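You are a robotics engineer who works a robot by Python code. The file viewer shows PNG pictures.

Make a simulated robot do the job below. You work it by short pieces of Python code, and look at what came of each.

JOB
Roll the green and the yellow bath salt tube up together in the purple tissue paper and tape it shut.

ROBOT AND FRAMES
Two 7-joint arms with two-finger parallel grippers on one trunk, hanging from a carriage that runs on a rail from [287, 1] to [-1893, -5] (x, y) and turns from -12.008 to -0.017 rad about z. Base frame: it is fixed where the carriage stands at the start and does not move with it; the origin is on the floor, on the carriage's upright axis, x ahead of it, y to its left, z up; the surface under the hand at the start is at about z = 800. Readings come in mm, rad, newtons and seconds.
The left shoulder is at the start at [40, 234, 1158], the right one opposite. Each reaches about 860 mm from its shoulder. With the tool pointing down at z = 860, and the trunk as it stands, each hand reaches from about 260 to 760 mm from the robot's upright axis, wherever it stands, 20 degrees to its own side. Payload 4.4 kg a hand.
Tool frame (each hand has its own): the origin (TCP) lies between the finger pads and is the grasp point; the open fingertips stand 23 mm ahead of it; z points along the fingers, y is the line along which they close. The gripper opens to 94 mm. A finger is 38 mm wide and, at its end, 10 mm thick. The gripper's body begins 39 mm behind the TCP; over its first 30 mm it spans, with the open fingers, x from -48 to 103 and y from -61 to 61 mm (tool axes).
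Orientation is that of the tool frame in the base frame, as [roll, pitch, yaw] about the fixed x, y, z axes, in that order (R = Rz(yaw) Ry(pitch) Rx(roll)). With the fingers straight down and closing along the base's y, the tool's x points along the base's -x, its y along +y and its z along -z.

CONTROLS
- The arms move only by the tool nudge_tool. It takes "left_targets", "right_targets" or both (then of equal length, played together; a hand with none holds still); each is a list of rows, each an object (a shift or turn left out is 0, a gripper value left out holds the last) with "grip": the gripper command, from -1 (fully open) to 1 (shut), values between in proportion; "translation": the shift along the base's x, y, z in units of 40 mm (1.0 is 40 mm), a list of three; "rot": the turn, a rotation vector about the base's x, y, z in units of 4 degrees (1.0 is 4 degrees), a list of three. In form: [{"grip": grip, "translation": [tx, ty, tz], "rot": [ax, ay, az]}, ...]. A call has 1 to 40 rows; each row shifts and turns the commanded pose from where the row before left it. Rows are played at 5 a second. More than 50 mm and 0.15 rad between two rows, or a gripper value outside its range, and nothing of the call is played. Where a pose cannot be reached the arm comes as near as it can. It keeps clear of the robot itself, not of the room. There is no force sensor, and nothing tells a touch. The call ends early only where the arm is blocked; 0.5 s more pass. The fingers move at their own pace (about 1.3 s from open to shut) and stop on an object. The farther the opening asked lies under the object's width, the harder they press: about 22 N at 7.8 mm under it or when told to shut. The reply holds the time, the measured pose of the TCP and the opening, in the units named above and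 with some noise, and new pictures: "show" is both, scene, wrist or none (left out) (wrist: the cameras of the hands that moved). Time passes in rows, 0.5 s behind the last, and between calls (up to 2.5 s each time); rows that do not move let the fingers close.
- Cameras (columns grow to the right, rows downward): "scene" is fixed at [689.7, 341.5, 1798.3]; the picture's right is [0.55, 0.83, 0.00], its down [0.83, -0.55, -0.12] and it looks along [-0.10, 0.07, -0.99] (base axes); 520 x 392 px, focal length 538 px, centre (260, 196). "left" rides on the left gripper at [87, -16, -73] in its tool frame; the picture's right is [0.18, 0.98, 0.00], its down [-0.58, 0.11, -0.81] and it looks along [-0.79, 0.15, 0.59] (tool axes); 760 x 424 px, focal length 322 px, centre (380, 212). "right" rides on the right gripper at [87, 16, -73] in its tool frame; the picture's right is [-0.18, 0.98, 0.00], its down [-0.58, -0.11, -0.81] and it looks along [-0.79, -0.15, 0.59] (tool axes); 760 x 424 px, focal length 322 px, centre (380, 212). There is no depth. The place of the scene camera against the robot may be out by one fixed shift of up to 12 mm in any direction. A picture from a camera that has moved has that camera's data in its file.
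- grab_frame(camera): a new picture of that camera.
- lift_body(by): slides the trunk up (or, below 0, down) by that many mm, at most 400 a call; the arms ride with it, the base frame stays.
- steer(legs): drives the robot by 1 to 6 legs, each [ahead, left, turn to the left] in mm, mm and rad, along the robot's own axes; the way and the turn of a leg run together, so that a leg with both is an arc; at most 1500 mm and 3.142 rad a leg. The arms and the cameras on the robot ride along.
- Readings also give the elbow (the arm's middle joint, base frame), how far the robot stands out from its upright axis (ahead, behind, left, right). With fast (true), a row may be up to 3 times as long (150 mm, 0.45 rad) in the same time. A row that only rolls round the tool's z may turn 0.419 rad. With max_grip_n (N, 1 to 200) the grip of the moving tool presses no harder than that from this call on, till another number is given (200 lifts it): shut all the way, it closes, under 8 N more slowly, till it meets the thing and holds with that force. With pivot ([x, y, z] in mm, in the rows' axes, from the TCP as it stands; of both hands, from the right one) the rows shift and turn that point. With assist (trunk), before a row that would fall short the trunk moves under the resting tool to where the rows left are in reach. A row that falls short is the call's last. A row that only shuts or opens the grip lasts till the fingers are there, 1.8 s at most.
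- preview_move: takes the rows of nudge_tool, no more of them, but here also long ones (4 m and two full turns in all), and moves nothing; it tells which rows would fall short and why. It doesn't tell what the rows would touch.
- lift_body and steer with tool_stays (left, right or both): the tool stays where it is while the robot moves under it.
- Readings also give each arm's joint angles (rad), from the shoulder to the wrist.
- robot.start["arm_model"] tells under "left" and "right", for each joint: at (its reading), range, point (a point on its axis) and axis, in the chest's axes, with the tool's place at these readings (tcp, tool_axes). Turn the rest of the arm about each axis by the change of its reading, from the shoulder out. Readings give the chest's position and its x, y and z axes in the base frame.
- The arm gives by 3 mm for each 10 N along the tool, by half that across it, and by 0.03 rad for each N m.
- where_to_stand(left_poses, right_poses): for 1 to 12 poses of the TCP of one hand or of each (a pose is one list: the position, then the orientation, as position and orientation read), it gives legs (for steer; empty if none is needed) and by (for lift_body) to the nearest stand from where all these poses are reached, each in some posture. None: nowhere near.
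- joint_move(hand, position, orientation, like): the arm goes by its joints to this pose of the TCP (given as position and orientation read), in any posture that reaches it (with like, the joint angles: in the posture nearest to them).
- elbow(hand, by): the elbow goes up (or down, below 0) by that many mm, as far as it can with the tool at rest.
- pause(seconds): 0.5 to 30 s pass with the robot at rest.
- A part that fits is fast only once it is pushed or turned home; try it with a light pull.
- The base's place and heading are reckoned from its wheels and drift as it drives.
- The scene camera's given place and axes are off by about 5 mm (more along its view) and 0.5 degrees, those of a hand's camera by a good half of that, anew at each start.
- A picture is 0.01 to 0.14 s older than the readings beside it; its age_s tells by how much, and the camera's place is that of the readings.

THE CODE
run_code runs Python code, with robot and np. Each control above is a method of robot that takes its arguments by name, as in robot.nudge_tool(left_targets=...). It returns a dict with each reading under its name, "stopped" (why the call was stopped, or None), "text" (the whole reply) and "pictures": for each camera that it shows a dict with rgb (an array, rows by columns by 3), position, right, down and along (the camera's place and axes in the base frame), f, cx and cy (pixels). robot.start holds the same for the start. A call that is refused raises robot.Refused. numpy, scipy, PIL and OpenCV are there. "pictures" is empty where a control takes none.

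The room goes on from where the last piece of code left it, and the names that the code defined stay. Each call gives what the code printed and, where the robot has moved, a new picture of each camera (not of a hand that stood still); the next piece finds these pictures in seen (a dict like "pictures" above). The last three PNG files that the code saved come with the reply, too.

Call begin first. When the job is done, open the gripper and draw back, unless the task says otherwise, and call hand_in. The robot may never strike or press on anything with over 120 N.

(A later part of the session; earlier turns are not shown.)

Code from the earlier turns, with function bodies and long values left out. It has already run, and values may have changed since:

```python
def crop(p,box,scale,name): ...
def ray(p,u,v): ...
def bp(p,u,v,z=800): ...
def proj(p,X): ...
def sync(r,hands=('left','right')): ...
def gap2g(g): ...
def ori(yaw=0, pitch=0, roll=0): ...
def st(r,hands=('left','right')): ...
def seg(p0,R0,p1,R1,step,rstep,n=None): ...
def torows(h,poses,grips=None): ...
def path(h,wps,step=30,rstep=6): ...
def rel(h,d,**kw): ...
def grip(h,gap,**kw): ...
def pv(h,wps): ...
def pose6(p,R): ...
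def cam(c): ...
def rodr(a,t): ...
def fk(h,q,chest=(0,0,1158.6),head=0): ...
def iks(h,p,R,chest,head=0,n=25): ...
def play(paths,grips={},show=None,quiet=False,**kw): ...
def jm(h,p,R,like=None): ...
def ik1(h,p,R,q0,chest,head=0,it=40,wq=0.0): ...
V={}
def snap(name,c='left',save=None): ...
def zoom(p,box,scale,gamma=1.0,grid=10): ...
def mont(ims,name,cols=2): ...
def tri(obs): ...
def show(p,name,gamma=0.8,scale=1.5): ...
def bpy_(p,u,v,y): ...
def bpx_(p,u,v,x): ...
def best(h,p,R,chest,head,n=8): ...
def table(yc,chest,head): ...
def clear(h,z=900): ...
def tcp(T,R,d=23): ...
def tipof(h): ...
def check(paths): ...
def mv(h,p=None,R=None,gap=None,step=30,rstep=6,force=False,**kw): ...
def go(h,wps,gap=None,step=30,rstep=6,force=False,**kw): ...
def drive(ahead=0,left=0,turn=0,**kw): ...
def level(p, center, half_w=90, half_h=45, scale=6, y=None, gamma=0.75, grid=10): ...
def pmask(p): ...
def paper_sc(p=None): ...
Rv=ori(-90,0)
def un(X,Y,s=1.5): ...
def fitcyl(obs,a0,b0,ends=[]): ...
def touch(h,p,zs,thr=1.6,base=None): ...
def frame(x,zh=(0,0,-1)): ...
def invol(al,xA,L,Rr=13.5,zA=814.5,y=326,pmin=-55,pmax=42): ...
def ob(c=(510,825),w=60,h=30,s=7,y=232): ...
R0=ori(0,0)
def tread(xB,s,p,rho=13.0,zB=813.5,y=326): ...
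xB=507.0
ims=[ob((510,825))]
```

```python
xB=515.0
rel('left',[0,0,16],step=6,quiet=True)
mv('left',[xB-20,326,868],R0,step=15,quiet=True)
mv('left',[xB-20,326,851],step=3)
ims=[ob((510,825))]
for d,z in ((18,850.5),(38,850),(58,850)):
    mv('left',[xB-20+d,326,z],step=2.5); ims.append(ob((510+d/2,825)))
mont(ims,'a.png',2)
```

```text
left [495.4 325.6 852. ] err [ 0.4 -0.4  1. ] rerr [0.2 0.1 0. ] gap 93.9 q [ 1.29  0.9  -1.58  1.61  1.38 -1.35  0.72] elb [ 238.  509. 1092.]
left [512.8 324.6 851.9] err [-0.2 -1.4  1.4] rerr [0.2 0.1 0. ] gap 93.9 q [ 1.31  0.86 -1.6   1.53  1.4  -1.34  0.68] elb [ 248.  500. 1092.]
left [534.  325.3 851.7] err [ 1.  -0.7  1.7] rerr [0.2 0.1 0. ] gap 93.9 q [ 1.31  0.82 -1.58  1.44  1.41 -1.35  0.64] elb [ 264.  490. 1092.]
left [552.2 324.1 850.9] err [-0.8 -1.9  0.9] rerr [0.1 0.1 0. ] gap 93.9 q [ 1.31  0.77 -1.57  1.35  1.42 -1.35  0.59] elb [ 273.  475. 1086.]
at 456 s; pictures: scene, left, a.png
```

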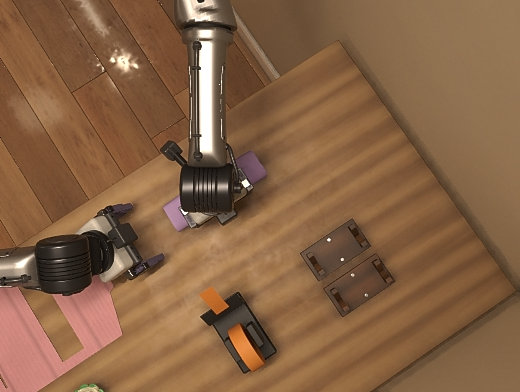

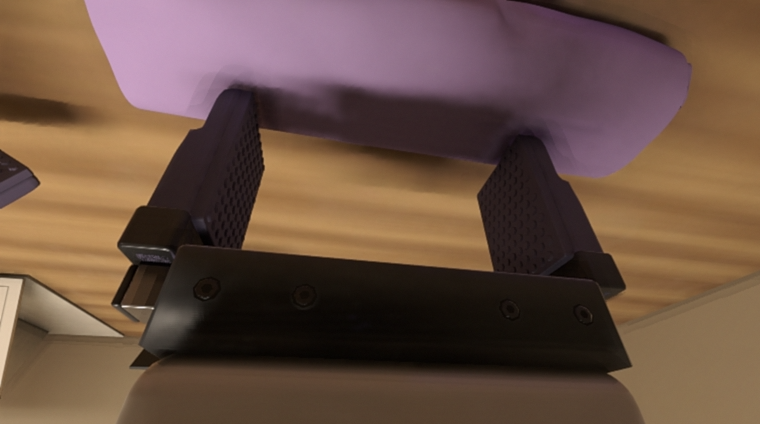

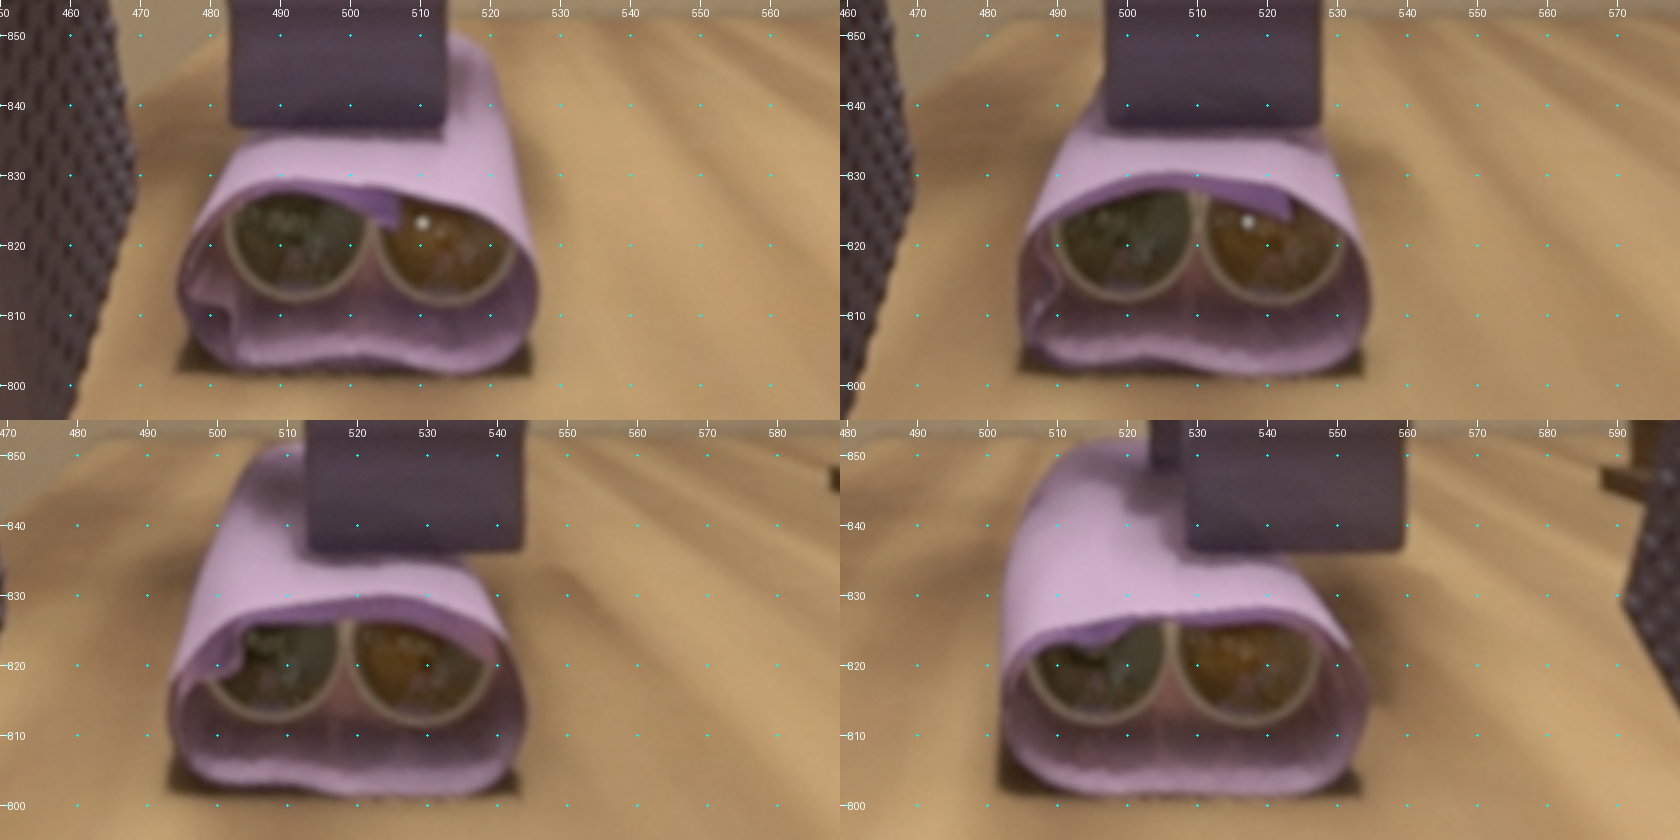

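```python
rel('left',[0,0,18],step=4,quiet=True)
mv('left',[545,326,872],ori(0,-12),step=12,quiet=True)
show(cam('left'),'b.png',0.7)
ims=[ob((530,825))]
mv('left',[530,326,880],Rv,gap=74,step=15,quiet=True)
mv('left',[530,326,832],step=5); 
grip('left',0,max_grip_n=8); ims.append(ob((530,825)))
mont(ims,'a.png',2)
```

```text
left [531.  323.5 832.8] err [ 1.  -2.5  0.8] rerr [0.1 0.1 0.2] gap 74.2 q [ 1.33  0.81 -1.66  1.44  1.44 -1.28 -0.92] elb [ 263.  488. 1094.]
left [531.  323.5 833. ] err [ 1.  -2.5  1. ] rerr [0.1 0.1 0.2] gap 53.4 q [ 1.33  0.81 -1.66  1.44  1.44 -1.29 -0.92] elb [ 263.  488. 1094.]
at 467 s; pictures: scene, left, b.png, a.png
```

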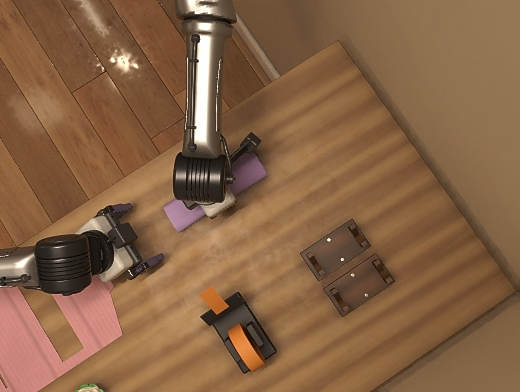

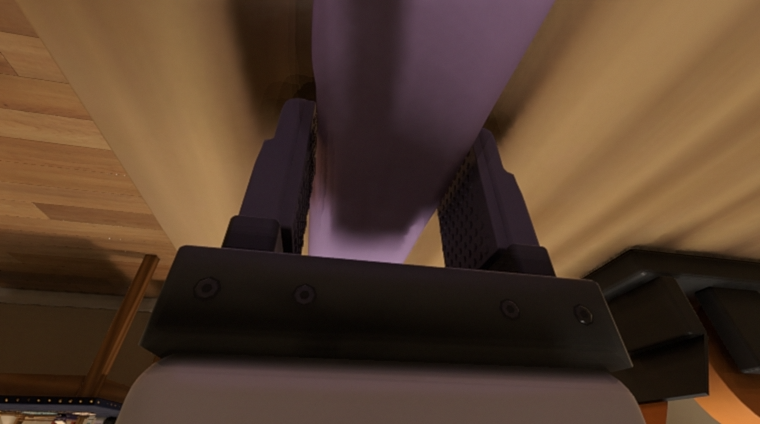

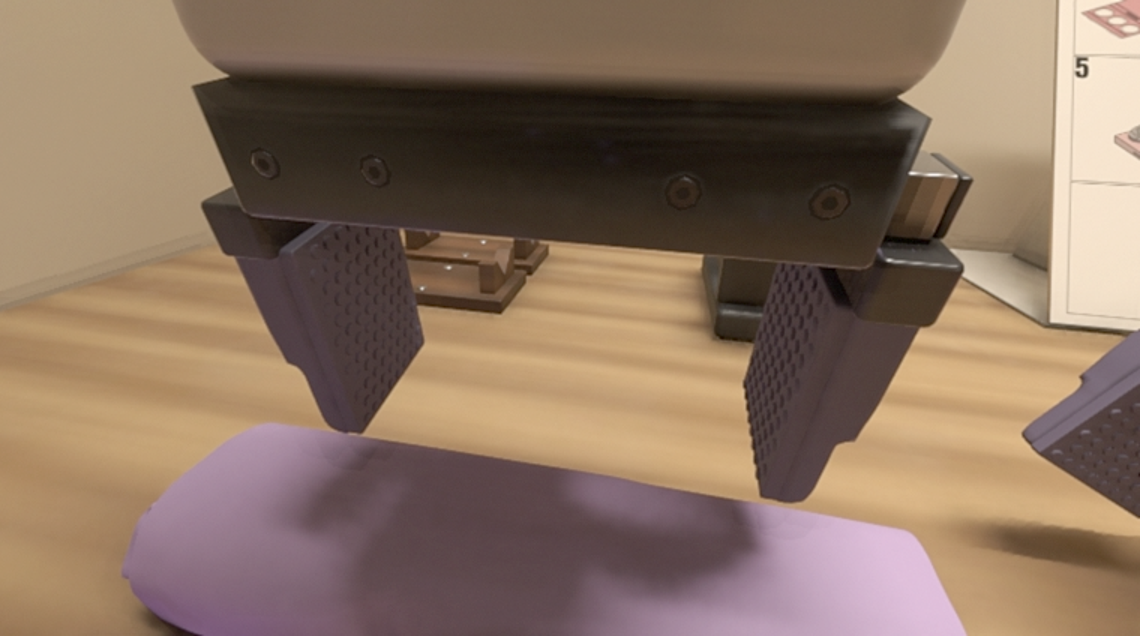

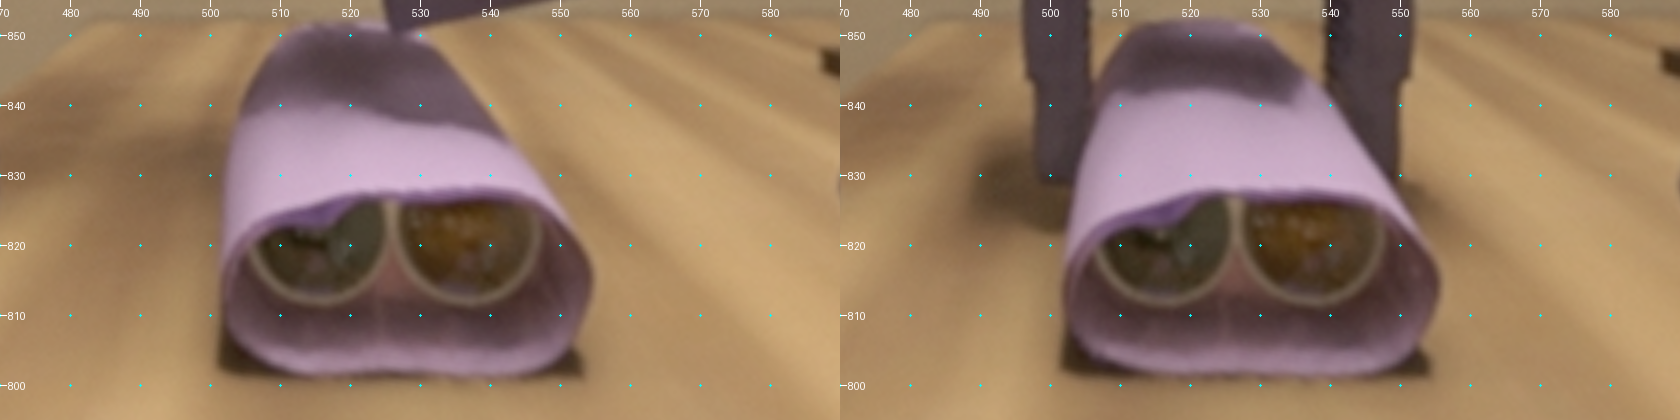

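```python
mv('left',[530,326,833.5],step=1.5,quiet=True)
mv('right',[490,150,850],step=20,quiet=True)
mv('left',[456,313,833.5],step=6)
mv('left',[456,313,831.5],step=1.5,quiet=True)
grip('left',70,max_grip_n=12)
clear('left',872)
mv('right',[462,160,845],ori(90,0,31),step=20,quiet=True)
ims=[ob((455,825),y=218)]
mv('left',[420,313,850],ori(0,-12),gap=94,step=15,quiet=False) if False else None
mv('left',[410,313,875],ori(0,-15),gap=94,step=15)
show(cam('left'),'b.png',0.7)
mont(ims,'a.png',1)
```

```text
left [456.3 312.6 834.5] err [ 0.3 -0.4  1. ] rerr [0.1 0.1 0.2] gap 53.4 q [ 1.33  0.94 -1.71  1.75  1.36 -1.27 -0.73] elb [ 228.  517. 1101.]
left [456.1 313.  832.1] err [0.1 0.  0.6] rerr [0.1 0.1 0.2] gap 70.4 q [ 1.32  0.95 -1.71  1.75  1.36 -1.27 -0.73] elb [ 228.  522. 1099.]
left [408.8 312.4 874.2] err [-1.2 -0.6 -0.8] rerr [0.1 0.1 0.1] gap 94.1 q [ 1.25  1.13 -1.58  2.11  1.07 -1.25  1.05] elb [ 170.  564. 1099.]
at 478 s; pictures: scene, right, left, b.png, a.png
```

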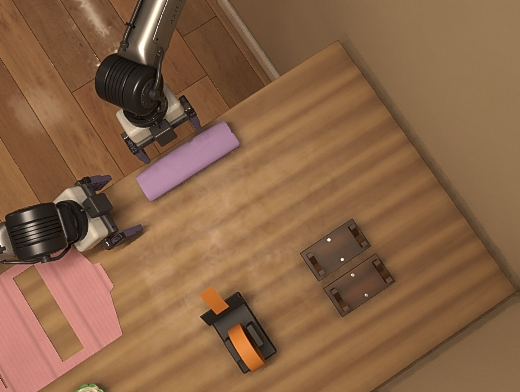

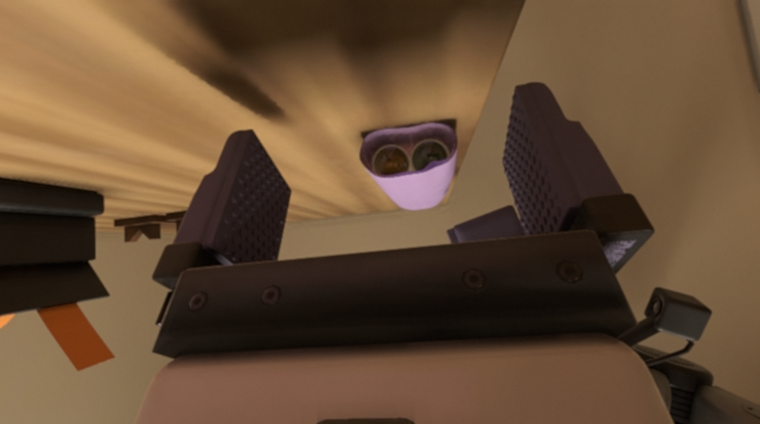

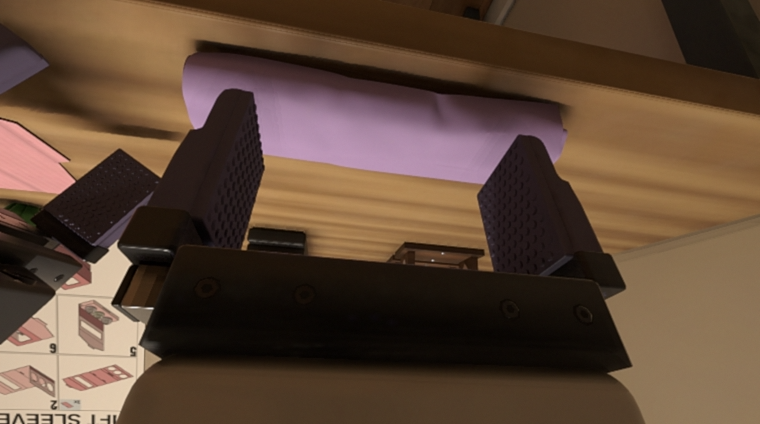

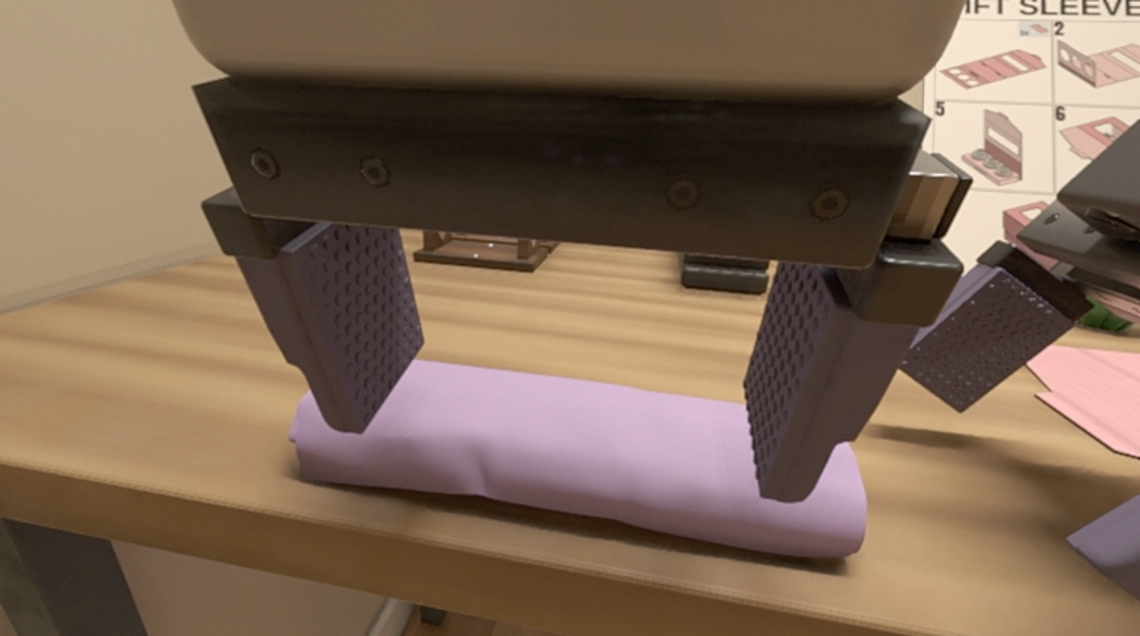

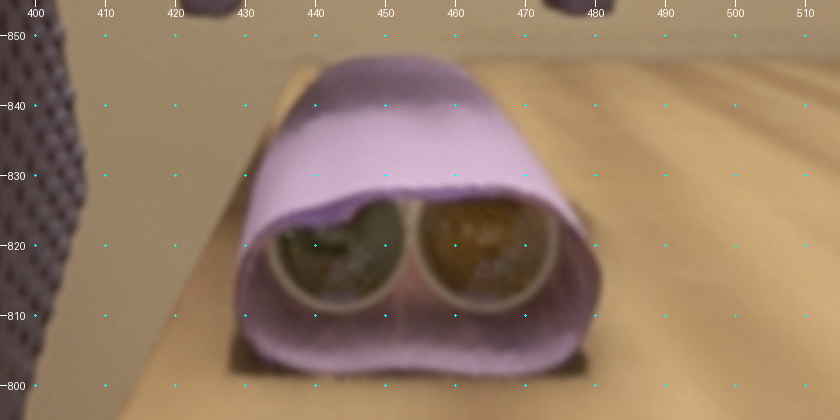

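```python
xB=468.5; YC=313
mv('right',[485,155,848],ori(90,0,30),step=20,quiet=True)
mv('left',[xB-20,YC,870],R0,step=15,quiet=True)
mv('left',[xB-20,YC,851],step=3)
ims=[ob((465,825),y=218)]
for d,z in ((20,850.5),(40,850.5),(56,850.5)):
    mv('left',[xB-20+d,YC,z],step=2.5); ims.append(ob((465+d/2,825),y=218))
mont(ims,'a.png',2)
show(cam('left'),'b.png',0.8)
```

```text
left [447.1 312.5 851.9] err [-1.4 -0.5  0.9] rerr [-0.1 -0.2 -0. ] gap 94.1 q [ 1.28  0.98 -1.6   1.81  1.34 -1.35  0.85] elb [ 214.  533. 1094.]
left [467.7 313.1 850.5] err [-0.8  0.1  0. ] rerr [-0.1 -0.2 -0. ] gap 94.1 q [ 1.28  0.94 -1.58  1.73  1.36 -1.35  0.81] elb [ 228.  524. 1089.]
left [486.9 311.5 851.3] err [-1.6 -1.5  0.8] rerr [-0.1 -0.2 -0. ] gap 94.1 q [ 1.28  0.9  -1.57  1.66  1.37 -1.35  0.77] elb [ 236.  512. 1087.]
left [503.7 313.8 851.7] err [-0.8  0.8  1.2] rerr [-0.1 -0.2 -0. ] gap 94.1 q [ 1.29  0.87 -1.57  1.59  1.38 -1.36  0.73] elb [ 246.  501. 1088.]
at 487 s; pictures: scene, right, left, a.png, b.png
```

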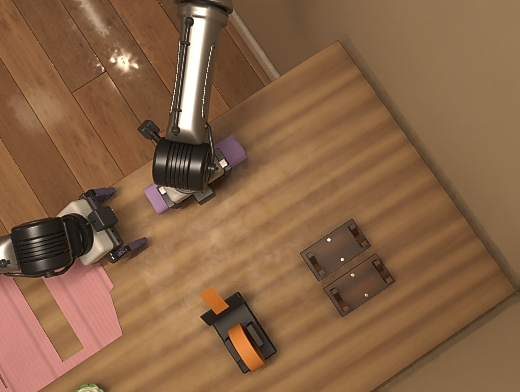

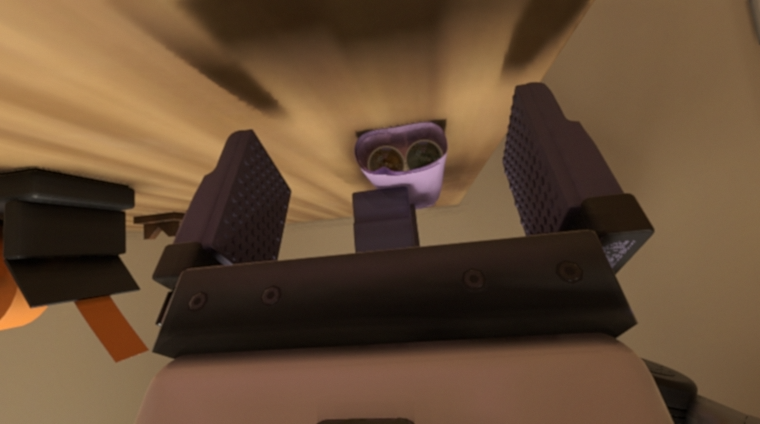

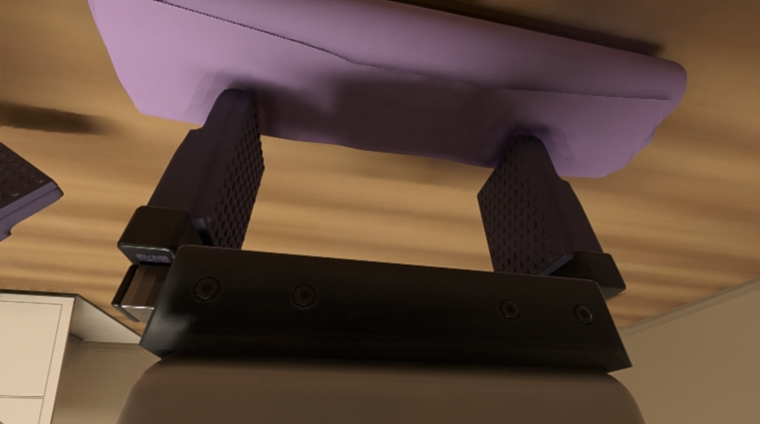

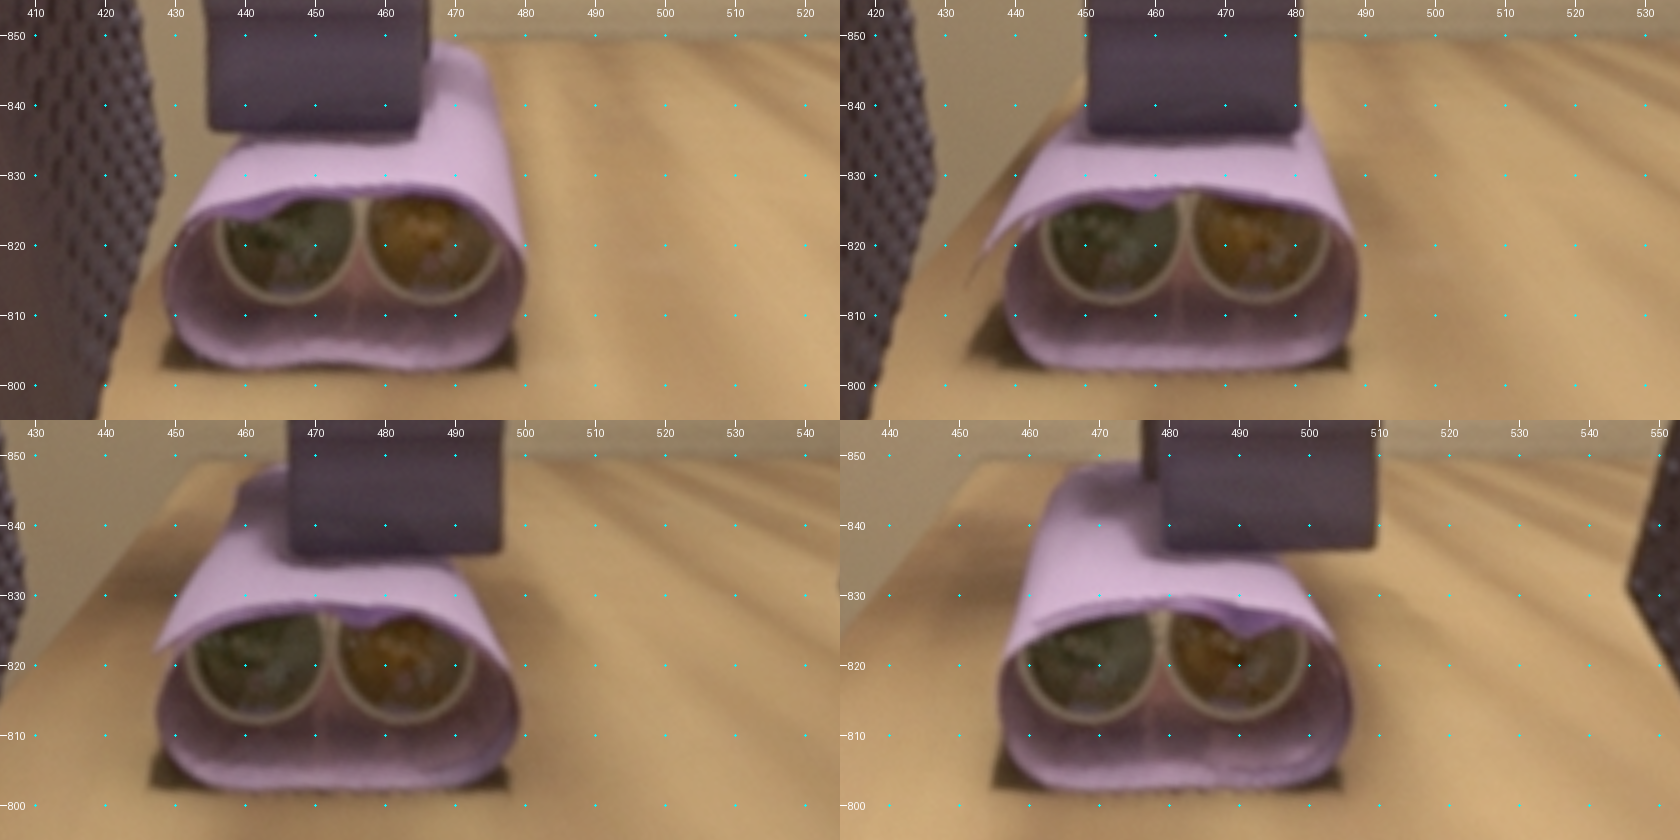

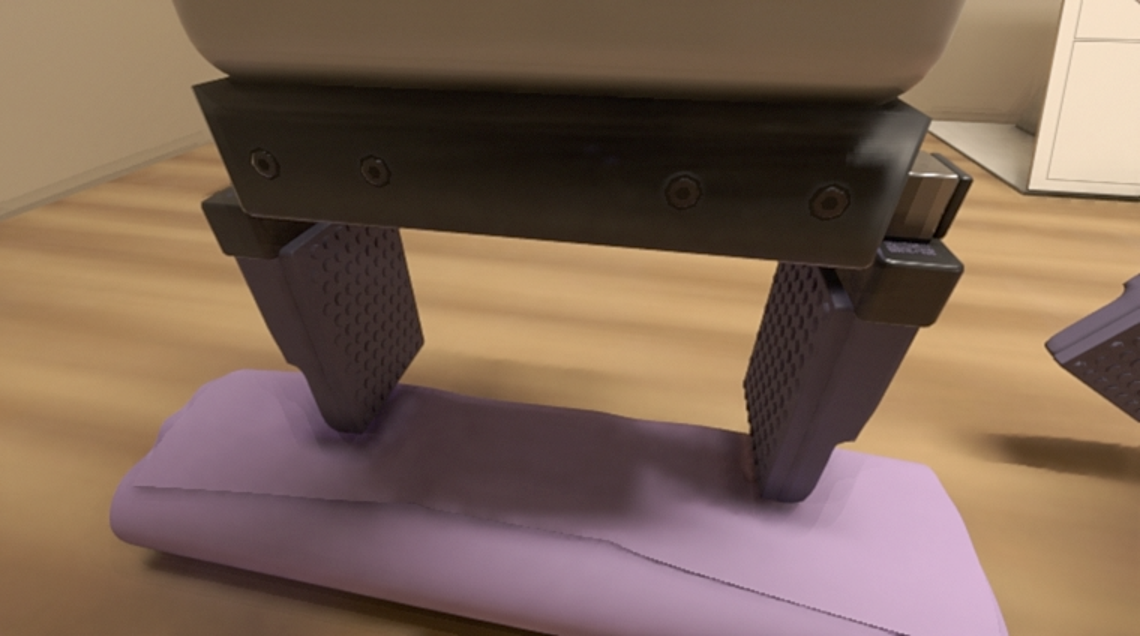

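```python
p=cam('left')
for q in [(137,486),(390,502),(500,520),(612,542),(905,634)]: print(bp(p,*un(*q),830).round(1))
ims=[]
for z in (855,860,868):
    mv('left',[504.5,YC,z],step=2); ims.append(ob((490,830),y=218))
show(cam('left'),'b.png',0.8)
mont(ims,'a.png',2)
```

```text
[463.1 403.3 830. ]
[469.8 345.9 830. ]
[470.2 321.1 830. ]
[469.8 297.4 830. ]
[462.6 245.  830. ]
left [503.1 311.  854.8] err [-1.4 -2.  -0.2] rerr [-0.1 -0.2 -0. ] gap 94.1 q [ 1.29  0.87 -1.56  1.59  1.38 -1.36  0.73] elb [ 246.  500. 1087.]
left [502.9 312.5 861.3] err [-1.6 -0.5  1.3] rerr [-0.1 -0.2 -0. ] gap 94.1 q [ 1.3   0.87 -1.56  1.6   1.39 -1.38  0.73] elb [ 245.  501. 1089.]
left [503.7 311.8 868.5] err [-0.8 -1.2  0.5] rerr [-0.2 -0.2 -0. ] gap 94.1 q [ 1.31  0.88 -1.55  1.61  1.4  -1.39  0.74] elb [ 246.  506. 1095.]
at 490 s; pictures: scene, left, b.png, a.png
```

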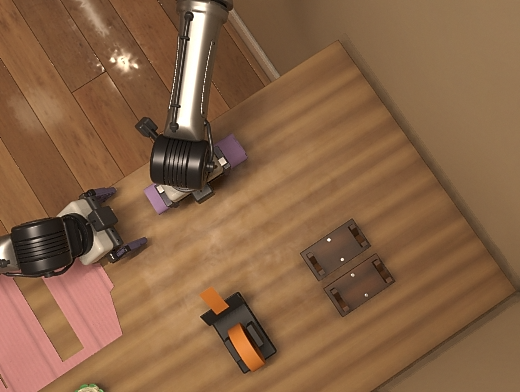

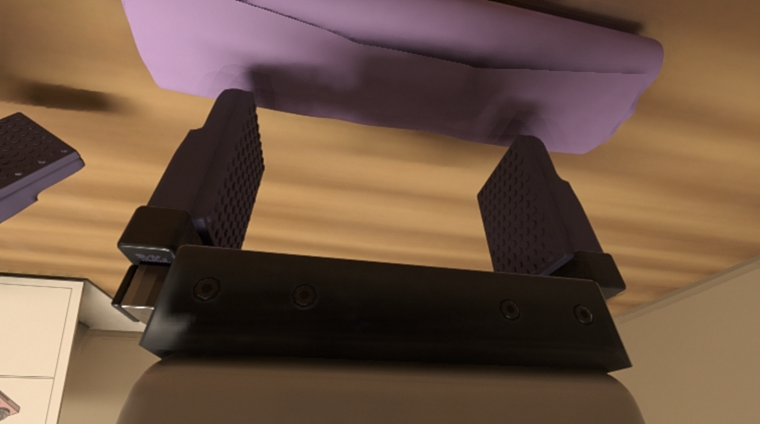

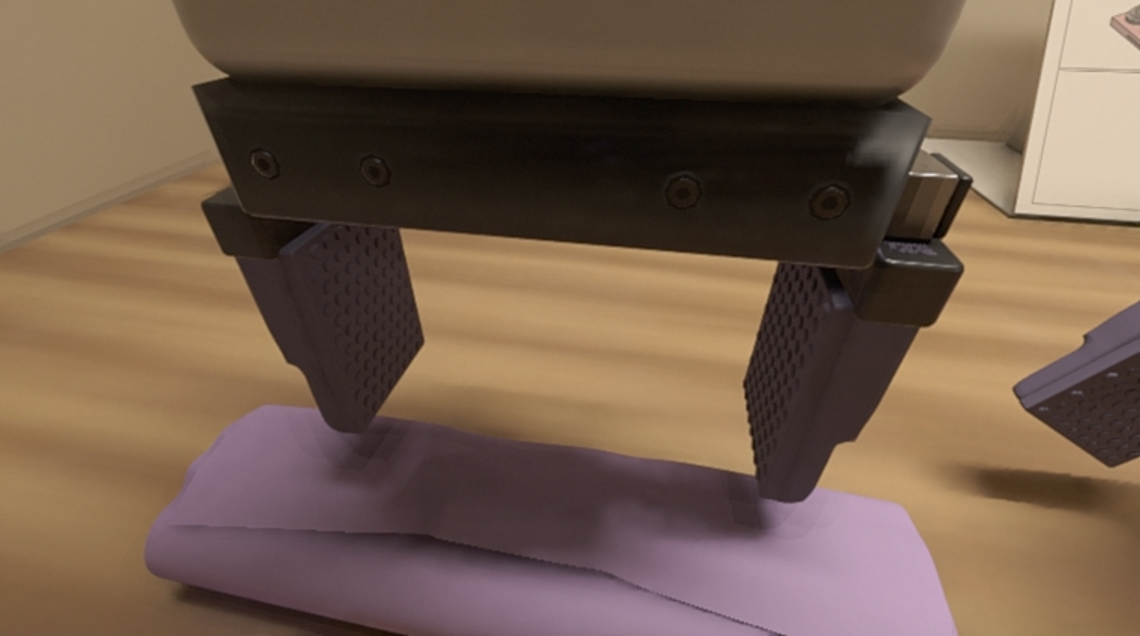

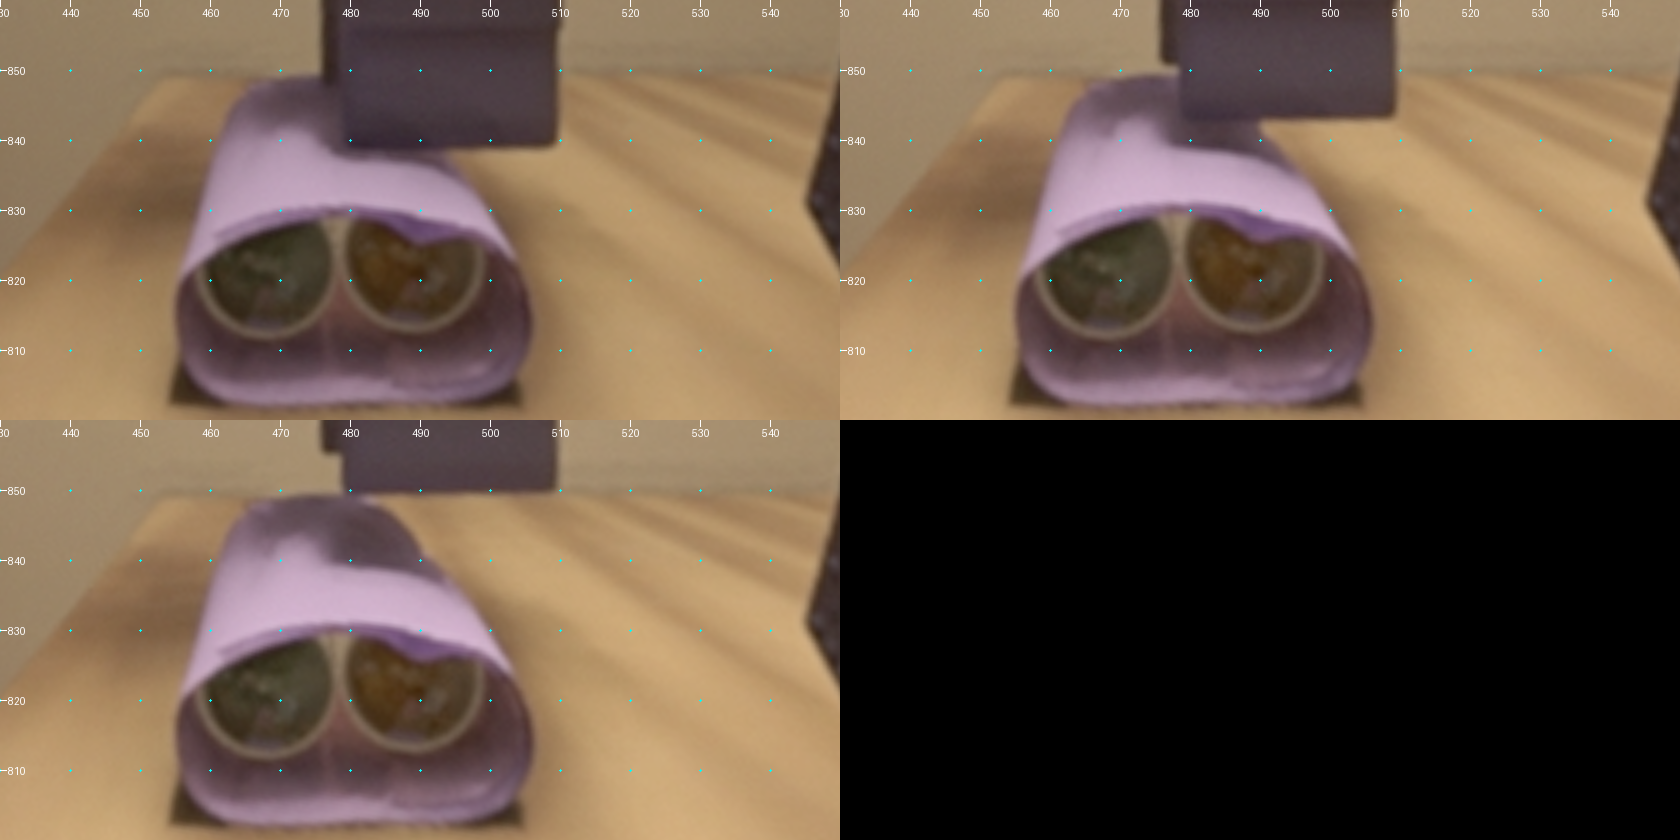

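```python
mv('left',[484,YC,866],step=10,quiet=True)
mv('left',[484,YC,851],step=3)
mv('left',[505,YC,850.5],step=2.5)
ims=[ob((495,830),y=218)]
p=cam('left'); show(p,'b.png',0.8); V['seam1']=p
for z in (856,862,872):
    mv('left',[505,YC,z],step=2); ims.append(ob((495,830),y=218))
p=cam('left'); show(p,'c.png',0.8); V['seam2']=p
mont(ims,'a.png',2)
```

```text
left [483.9 312.1 852.3] err [-0.1 -0.9  1.3] rerr [-0.1 -0.3 -0.1] gap 94.1 q [ 1.29  0.91 -1.58  1.67  1.37 -1.35  0.77] elb [ 237.  512. 1090.]
left [504.9 313.  852.4] err [-0.1  0.   1.9] rerr [-0.1 -0.2 -0.1] gap 94.1 q [ 1.29  0.87 -1.57  1.58  1.38 -1.36  0.73] elb [ 245.  502. 1088.]
left [505.6 311.5 856.5] err [ 0.6 -1.5  0.5] rerr [-0.1 -0.2 -0.1] gap 94.1 q [ 1.3   0.87 -1.57  1.59  1.39 -1.36  0.73] elb [ 250.  501. 1090.]
left [501.7 312.1 860.9] err [-3.3 -0.9 -1.1] rerr [-0.1 -0.2 -0.1] gap 94.1 q [ 1.3   0.87 -1.57  1.6   1.39 -1.37  0.74] elb [ 246.  502. 1091.]
left [503.1 311.  871.9] err [-1.9 -2.  -0.1] rerr [-0.2 -0.2 -0.1] gap 94.1 q [ 1.32  0.88 -1.56  1.61  1.4  -1.39  0.74] elb [ 245.  505. 1097.]
at 498 s; pictures: scene, left, b.png, c.png, a.png
```

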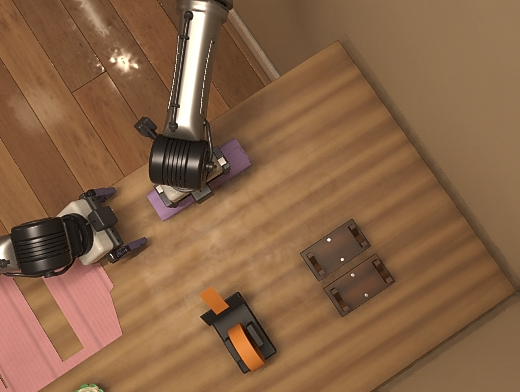

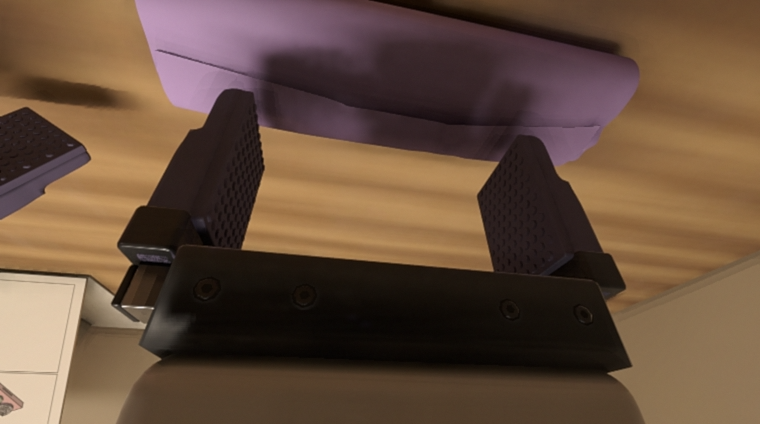

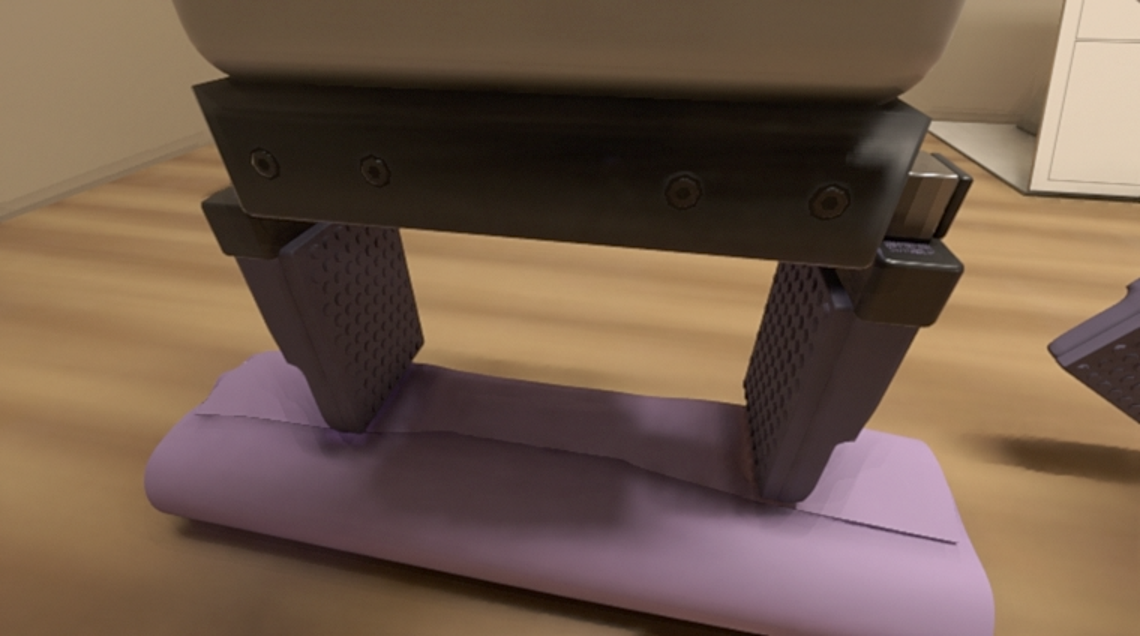

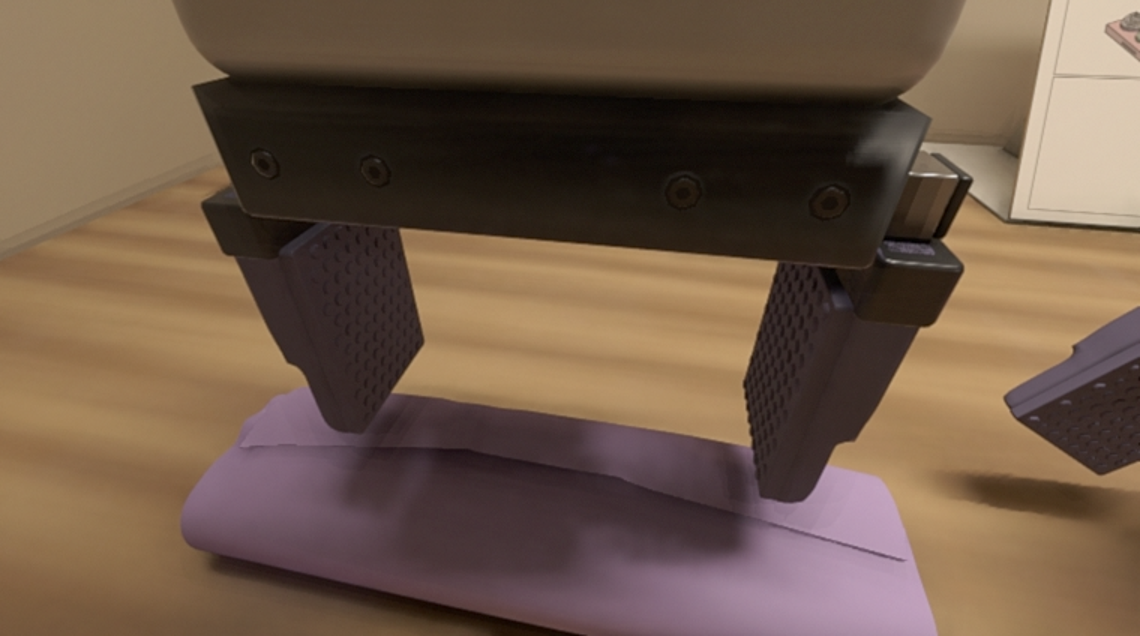

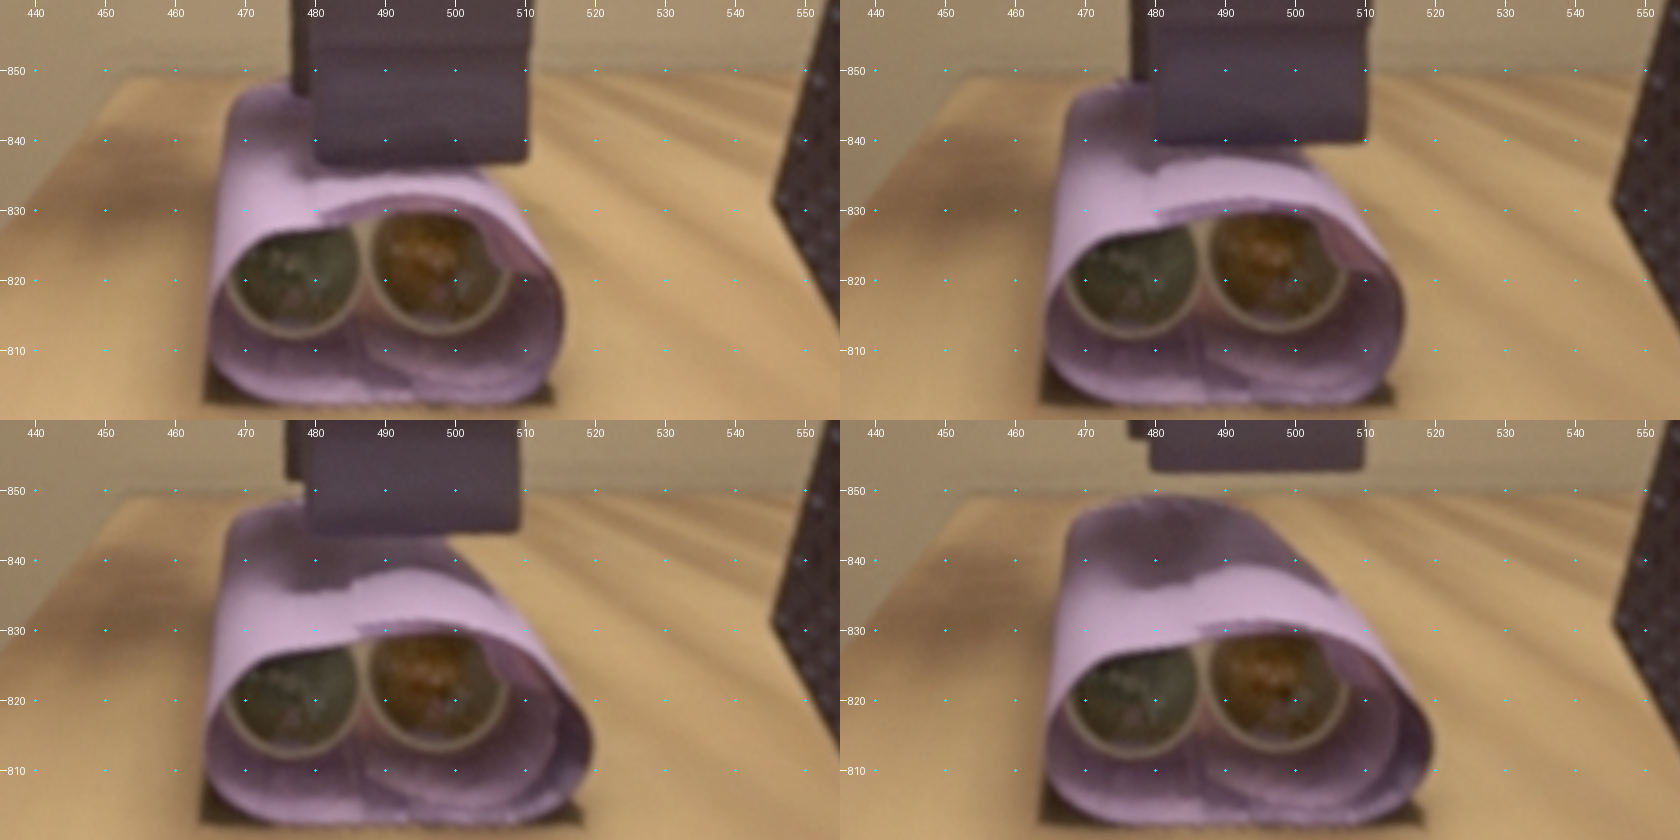

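```python
mv('left',[506,YC,851],step=3)
mv('left',[490,YC,850.5],step=2.5)
ims=[ob((490,830),y=218)]
mv('left',[490,YC,872],step=4,quiet=True)
mv('left',[486,YC,878],Rv,gap=76,step=15,quiet=True)
ims.append(ob((490,830),y=218))
mv('left',[486,YC,832],step=5)
grip('left',0,max_grip_n=8); ims.append(ob((490,830),y=218))
grip('left',72,max_grip_n=12)
mv('left',[486,YC,880],step=8,quiet=True); ims.append(ob((490,830),y=218))
mont(ims,'a.png',2)
show(cam('left'),'b.png',0.7)
```

```text
left [505.4 311.8 851.9] err [-0.6 -1.2  0.9] rerr [-0.1 -0.2 -0.1] gap 94.1 q [ 1.28  0.86 -1.56  1.58  1.38 -1.36  0.73] elb [ 247.  504. 1088.]
left [489.4 312.  851.5] err [-0.6 -1.   1. ] rerr [-0.1 -0.3 -0.1] gap 94.1 q [ 1.28  0.9  -1.56  1.65  1.36 -1.36  0.76] elb [ 240.  509. 1087.]
left [483.8 311.3 831.6] err [-2.2 -1.7 -0.4] rerr [-0.2  0.   0.2] gap 75.6 q [ 1.31  0.89 -1.66  1.64  1.38 -1.29 -0.79] elb [ 240.  508. 1092.]
left [483.9 311.4 831.8] err [-2.1 -1.6 -0.2] rerr [-0.2  0.   0.2] gap 53.2 q [ 1.31  0.89 -1.66  1.64  1.38 -1.29 -0.79] elb [ 240.  508. 1092.]
left [484.  311.4 831.8] err [-2.  -1.6 -0.2] rerr [-0.2  0.   0.2] gap 72.1 q [ 1.31  0.89 -1.66  1.64  1.38 -1.29 -0.79] elb [ 240.  508. 1092.]
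at 514 s; pictures: scene, left, a.png, b.png
```

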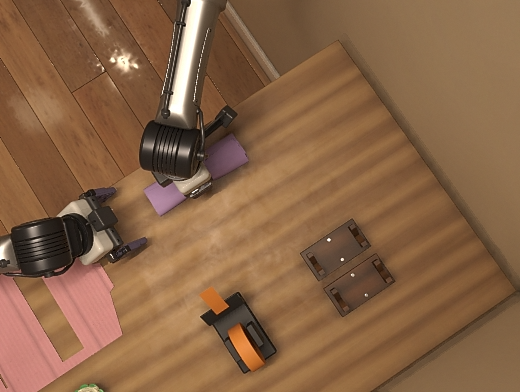

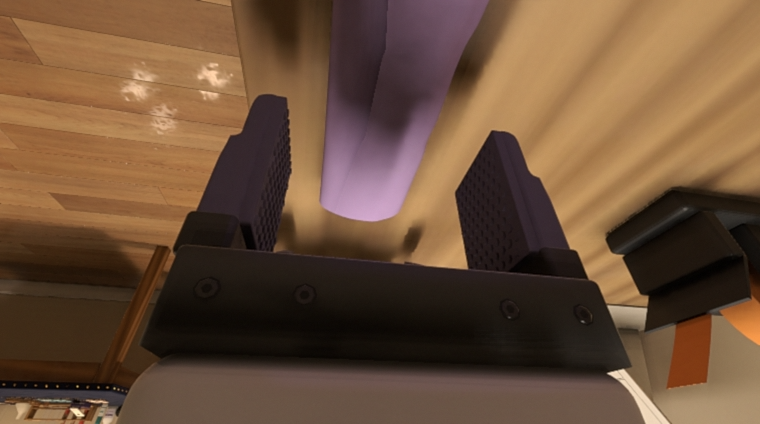

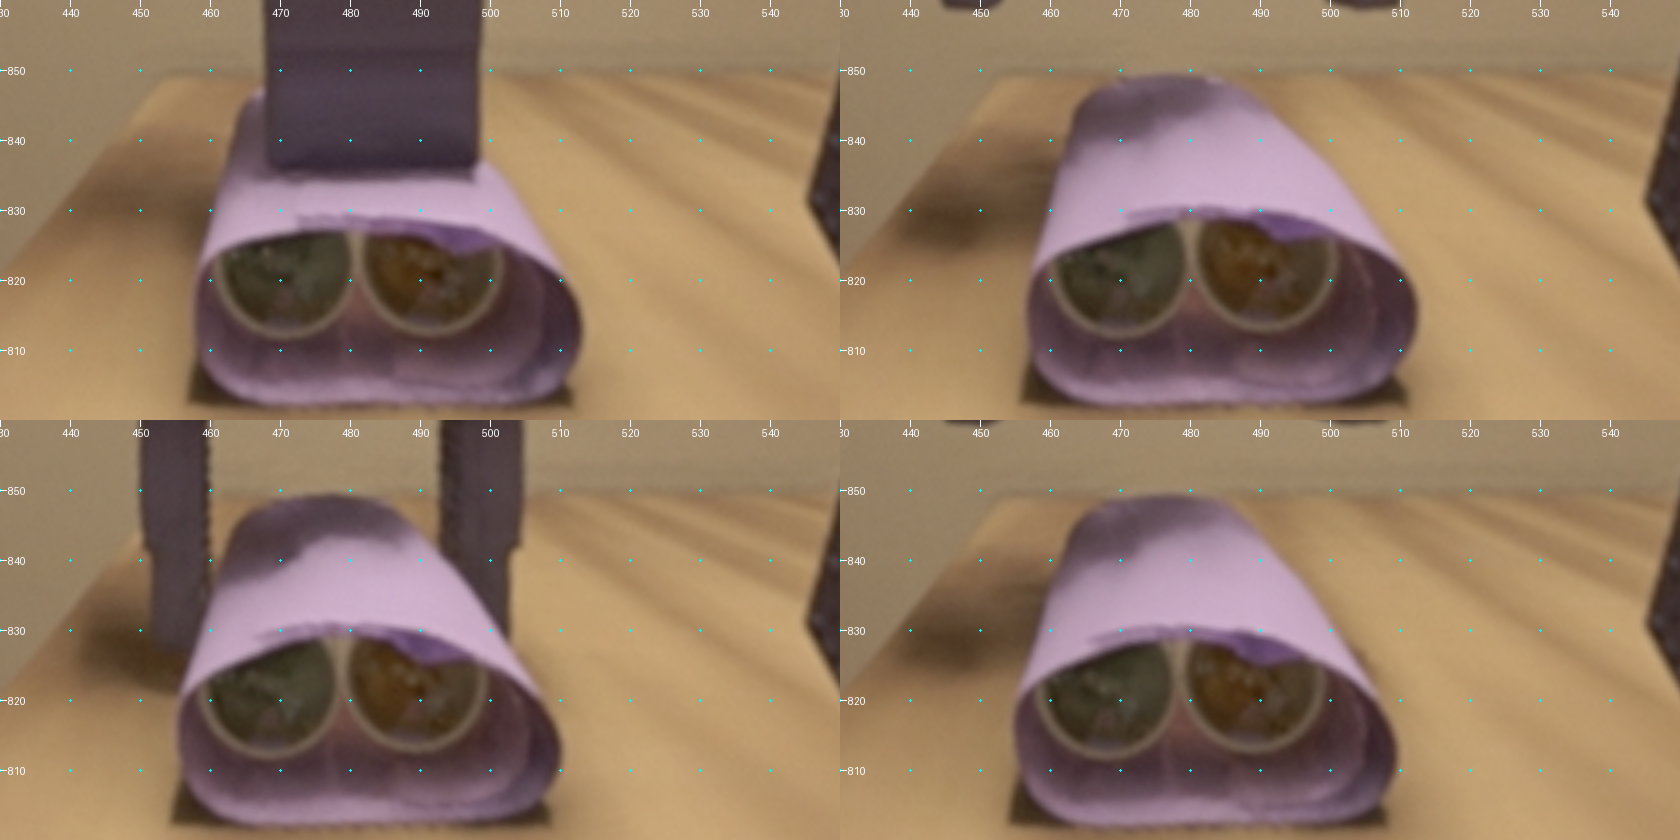

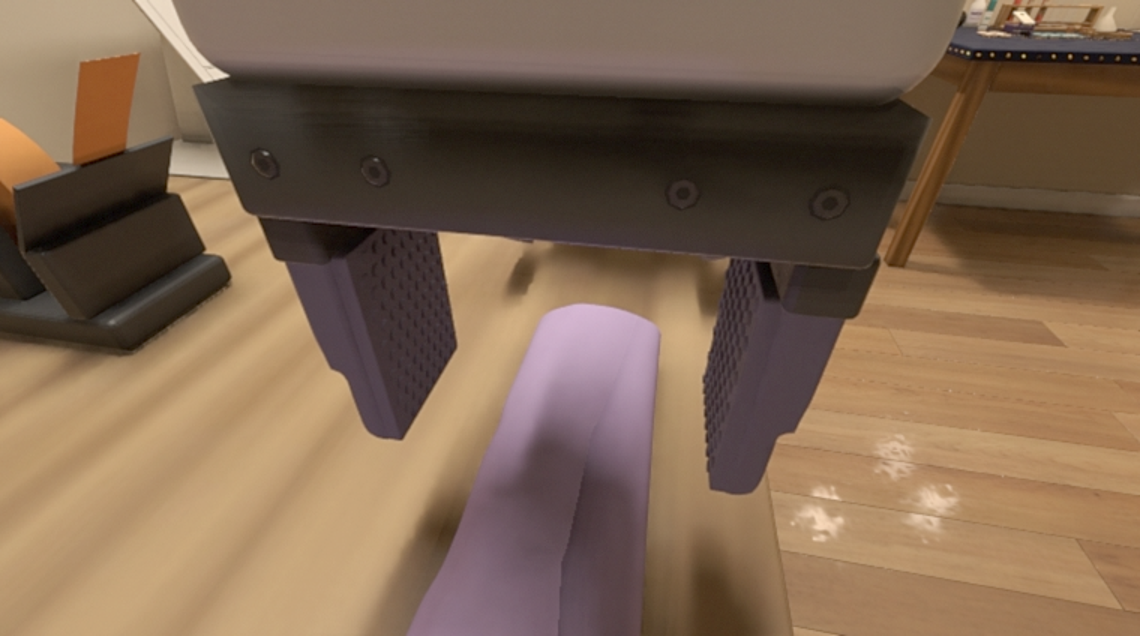

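```python
V['tA']=cam('left')
for q in [(582,480),(562,570),(598,420)]: print('seam',bp(V['tA'],*un(*q),831).round(1))
Rt=ori(-90,-37); td=np.array([0.6,0,-0.8]); te=np.array([674,232,922.])
mv('left',[540,300,950],ori(-90,-20),quiet=True)
mv('left',tcp(te-30*td,Rt),Rt,gap=40,step=20)
show(snap('tB'),'a.png',0.8)
mv('left',tcp(te-8*td,Rt),Rt,step=8)
show(snap('tC'),'b.png',0.8)
```

```text
seam [477.7 314.6 831. ]
seam [478.3 340.9 831. ]
seam [476.4 291.1 831. ]
left [640.3 231.8 964.4] err [-1.9 -0.2  0. ] rerr [-0.1 -0.1  0.2] gap 41.8 q [ 1.42  0.68 -1.52  1.51  0.94 -1.11 -0.61] elb [ 297.  448. 1113.]
left [653.4 231.4 946.9] err [-2.  -0.6  0.1] rerr [-0.   0.   0.1] gap 40.0 q [ 1.4   0.65 -1.52  1.44  0.93 -1.06 -0.64] elb [ 301.  438. 1106.]
at 518 s; pictures: scene, left, a.png, b.png
```

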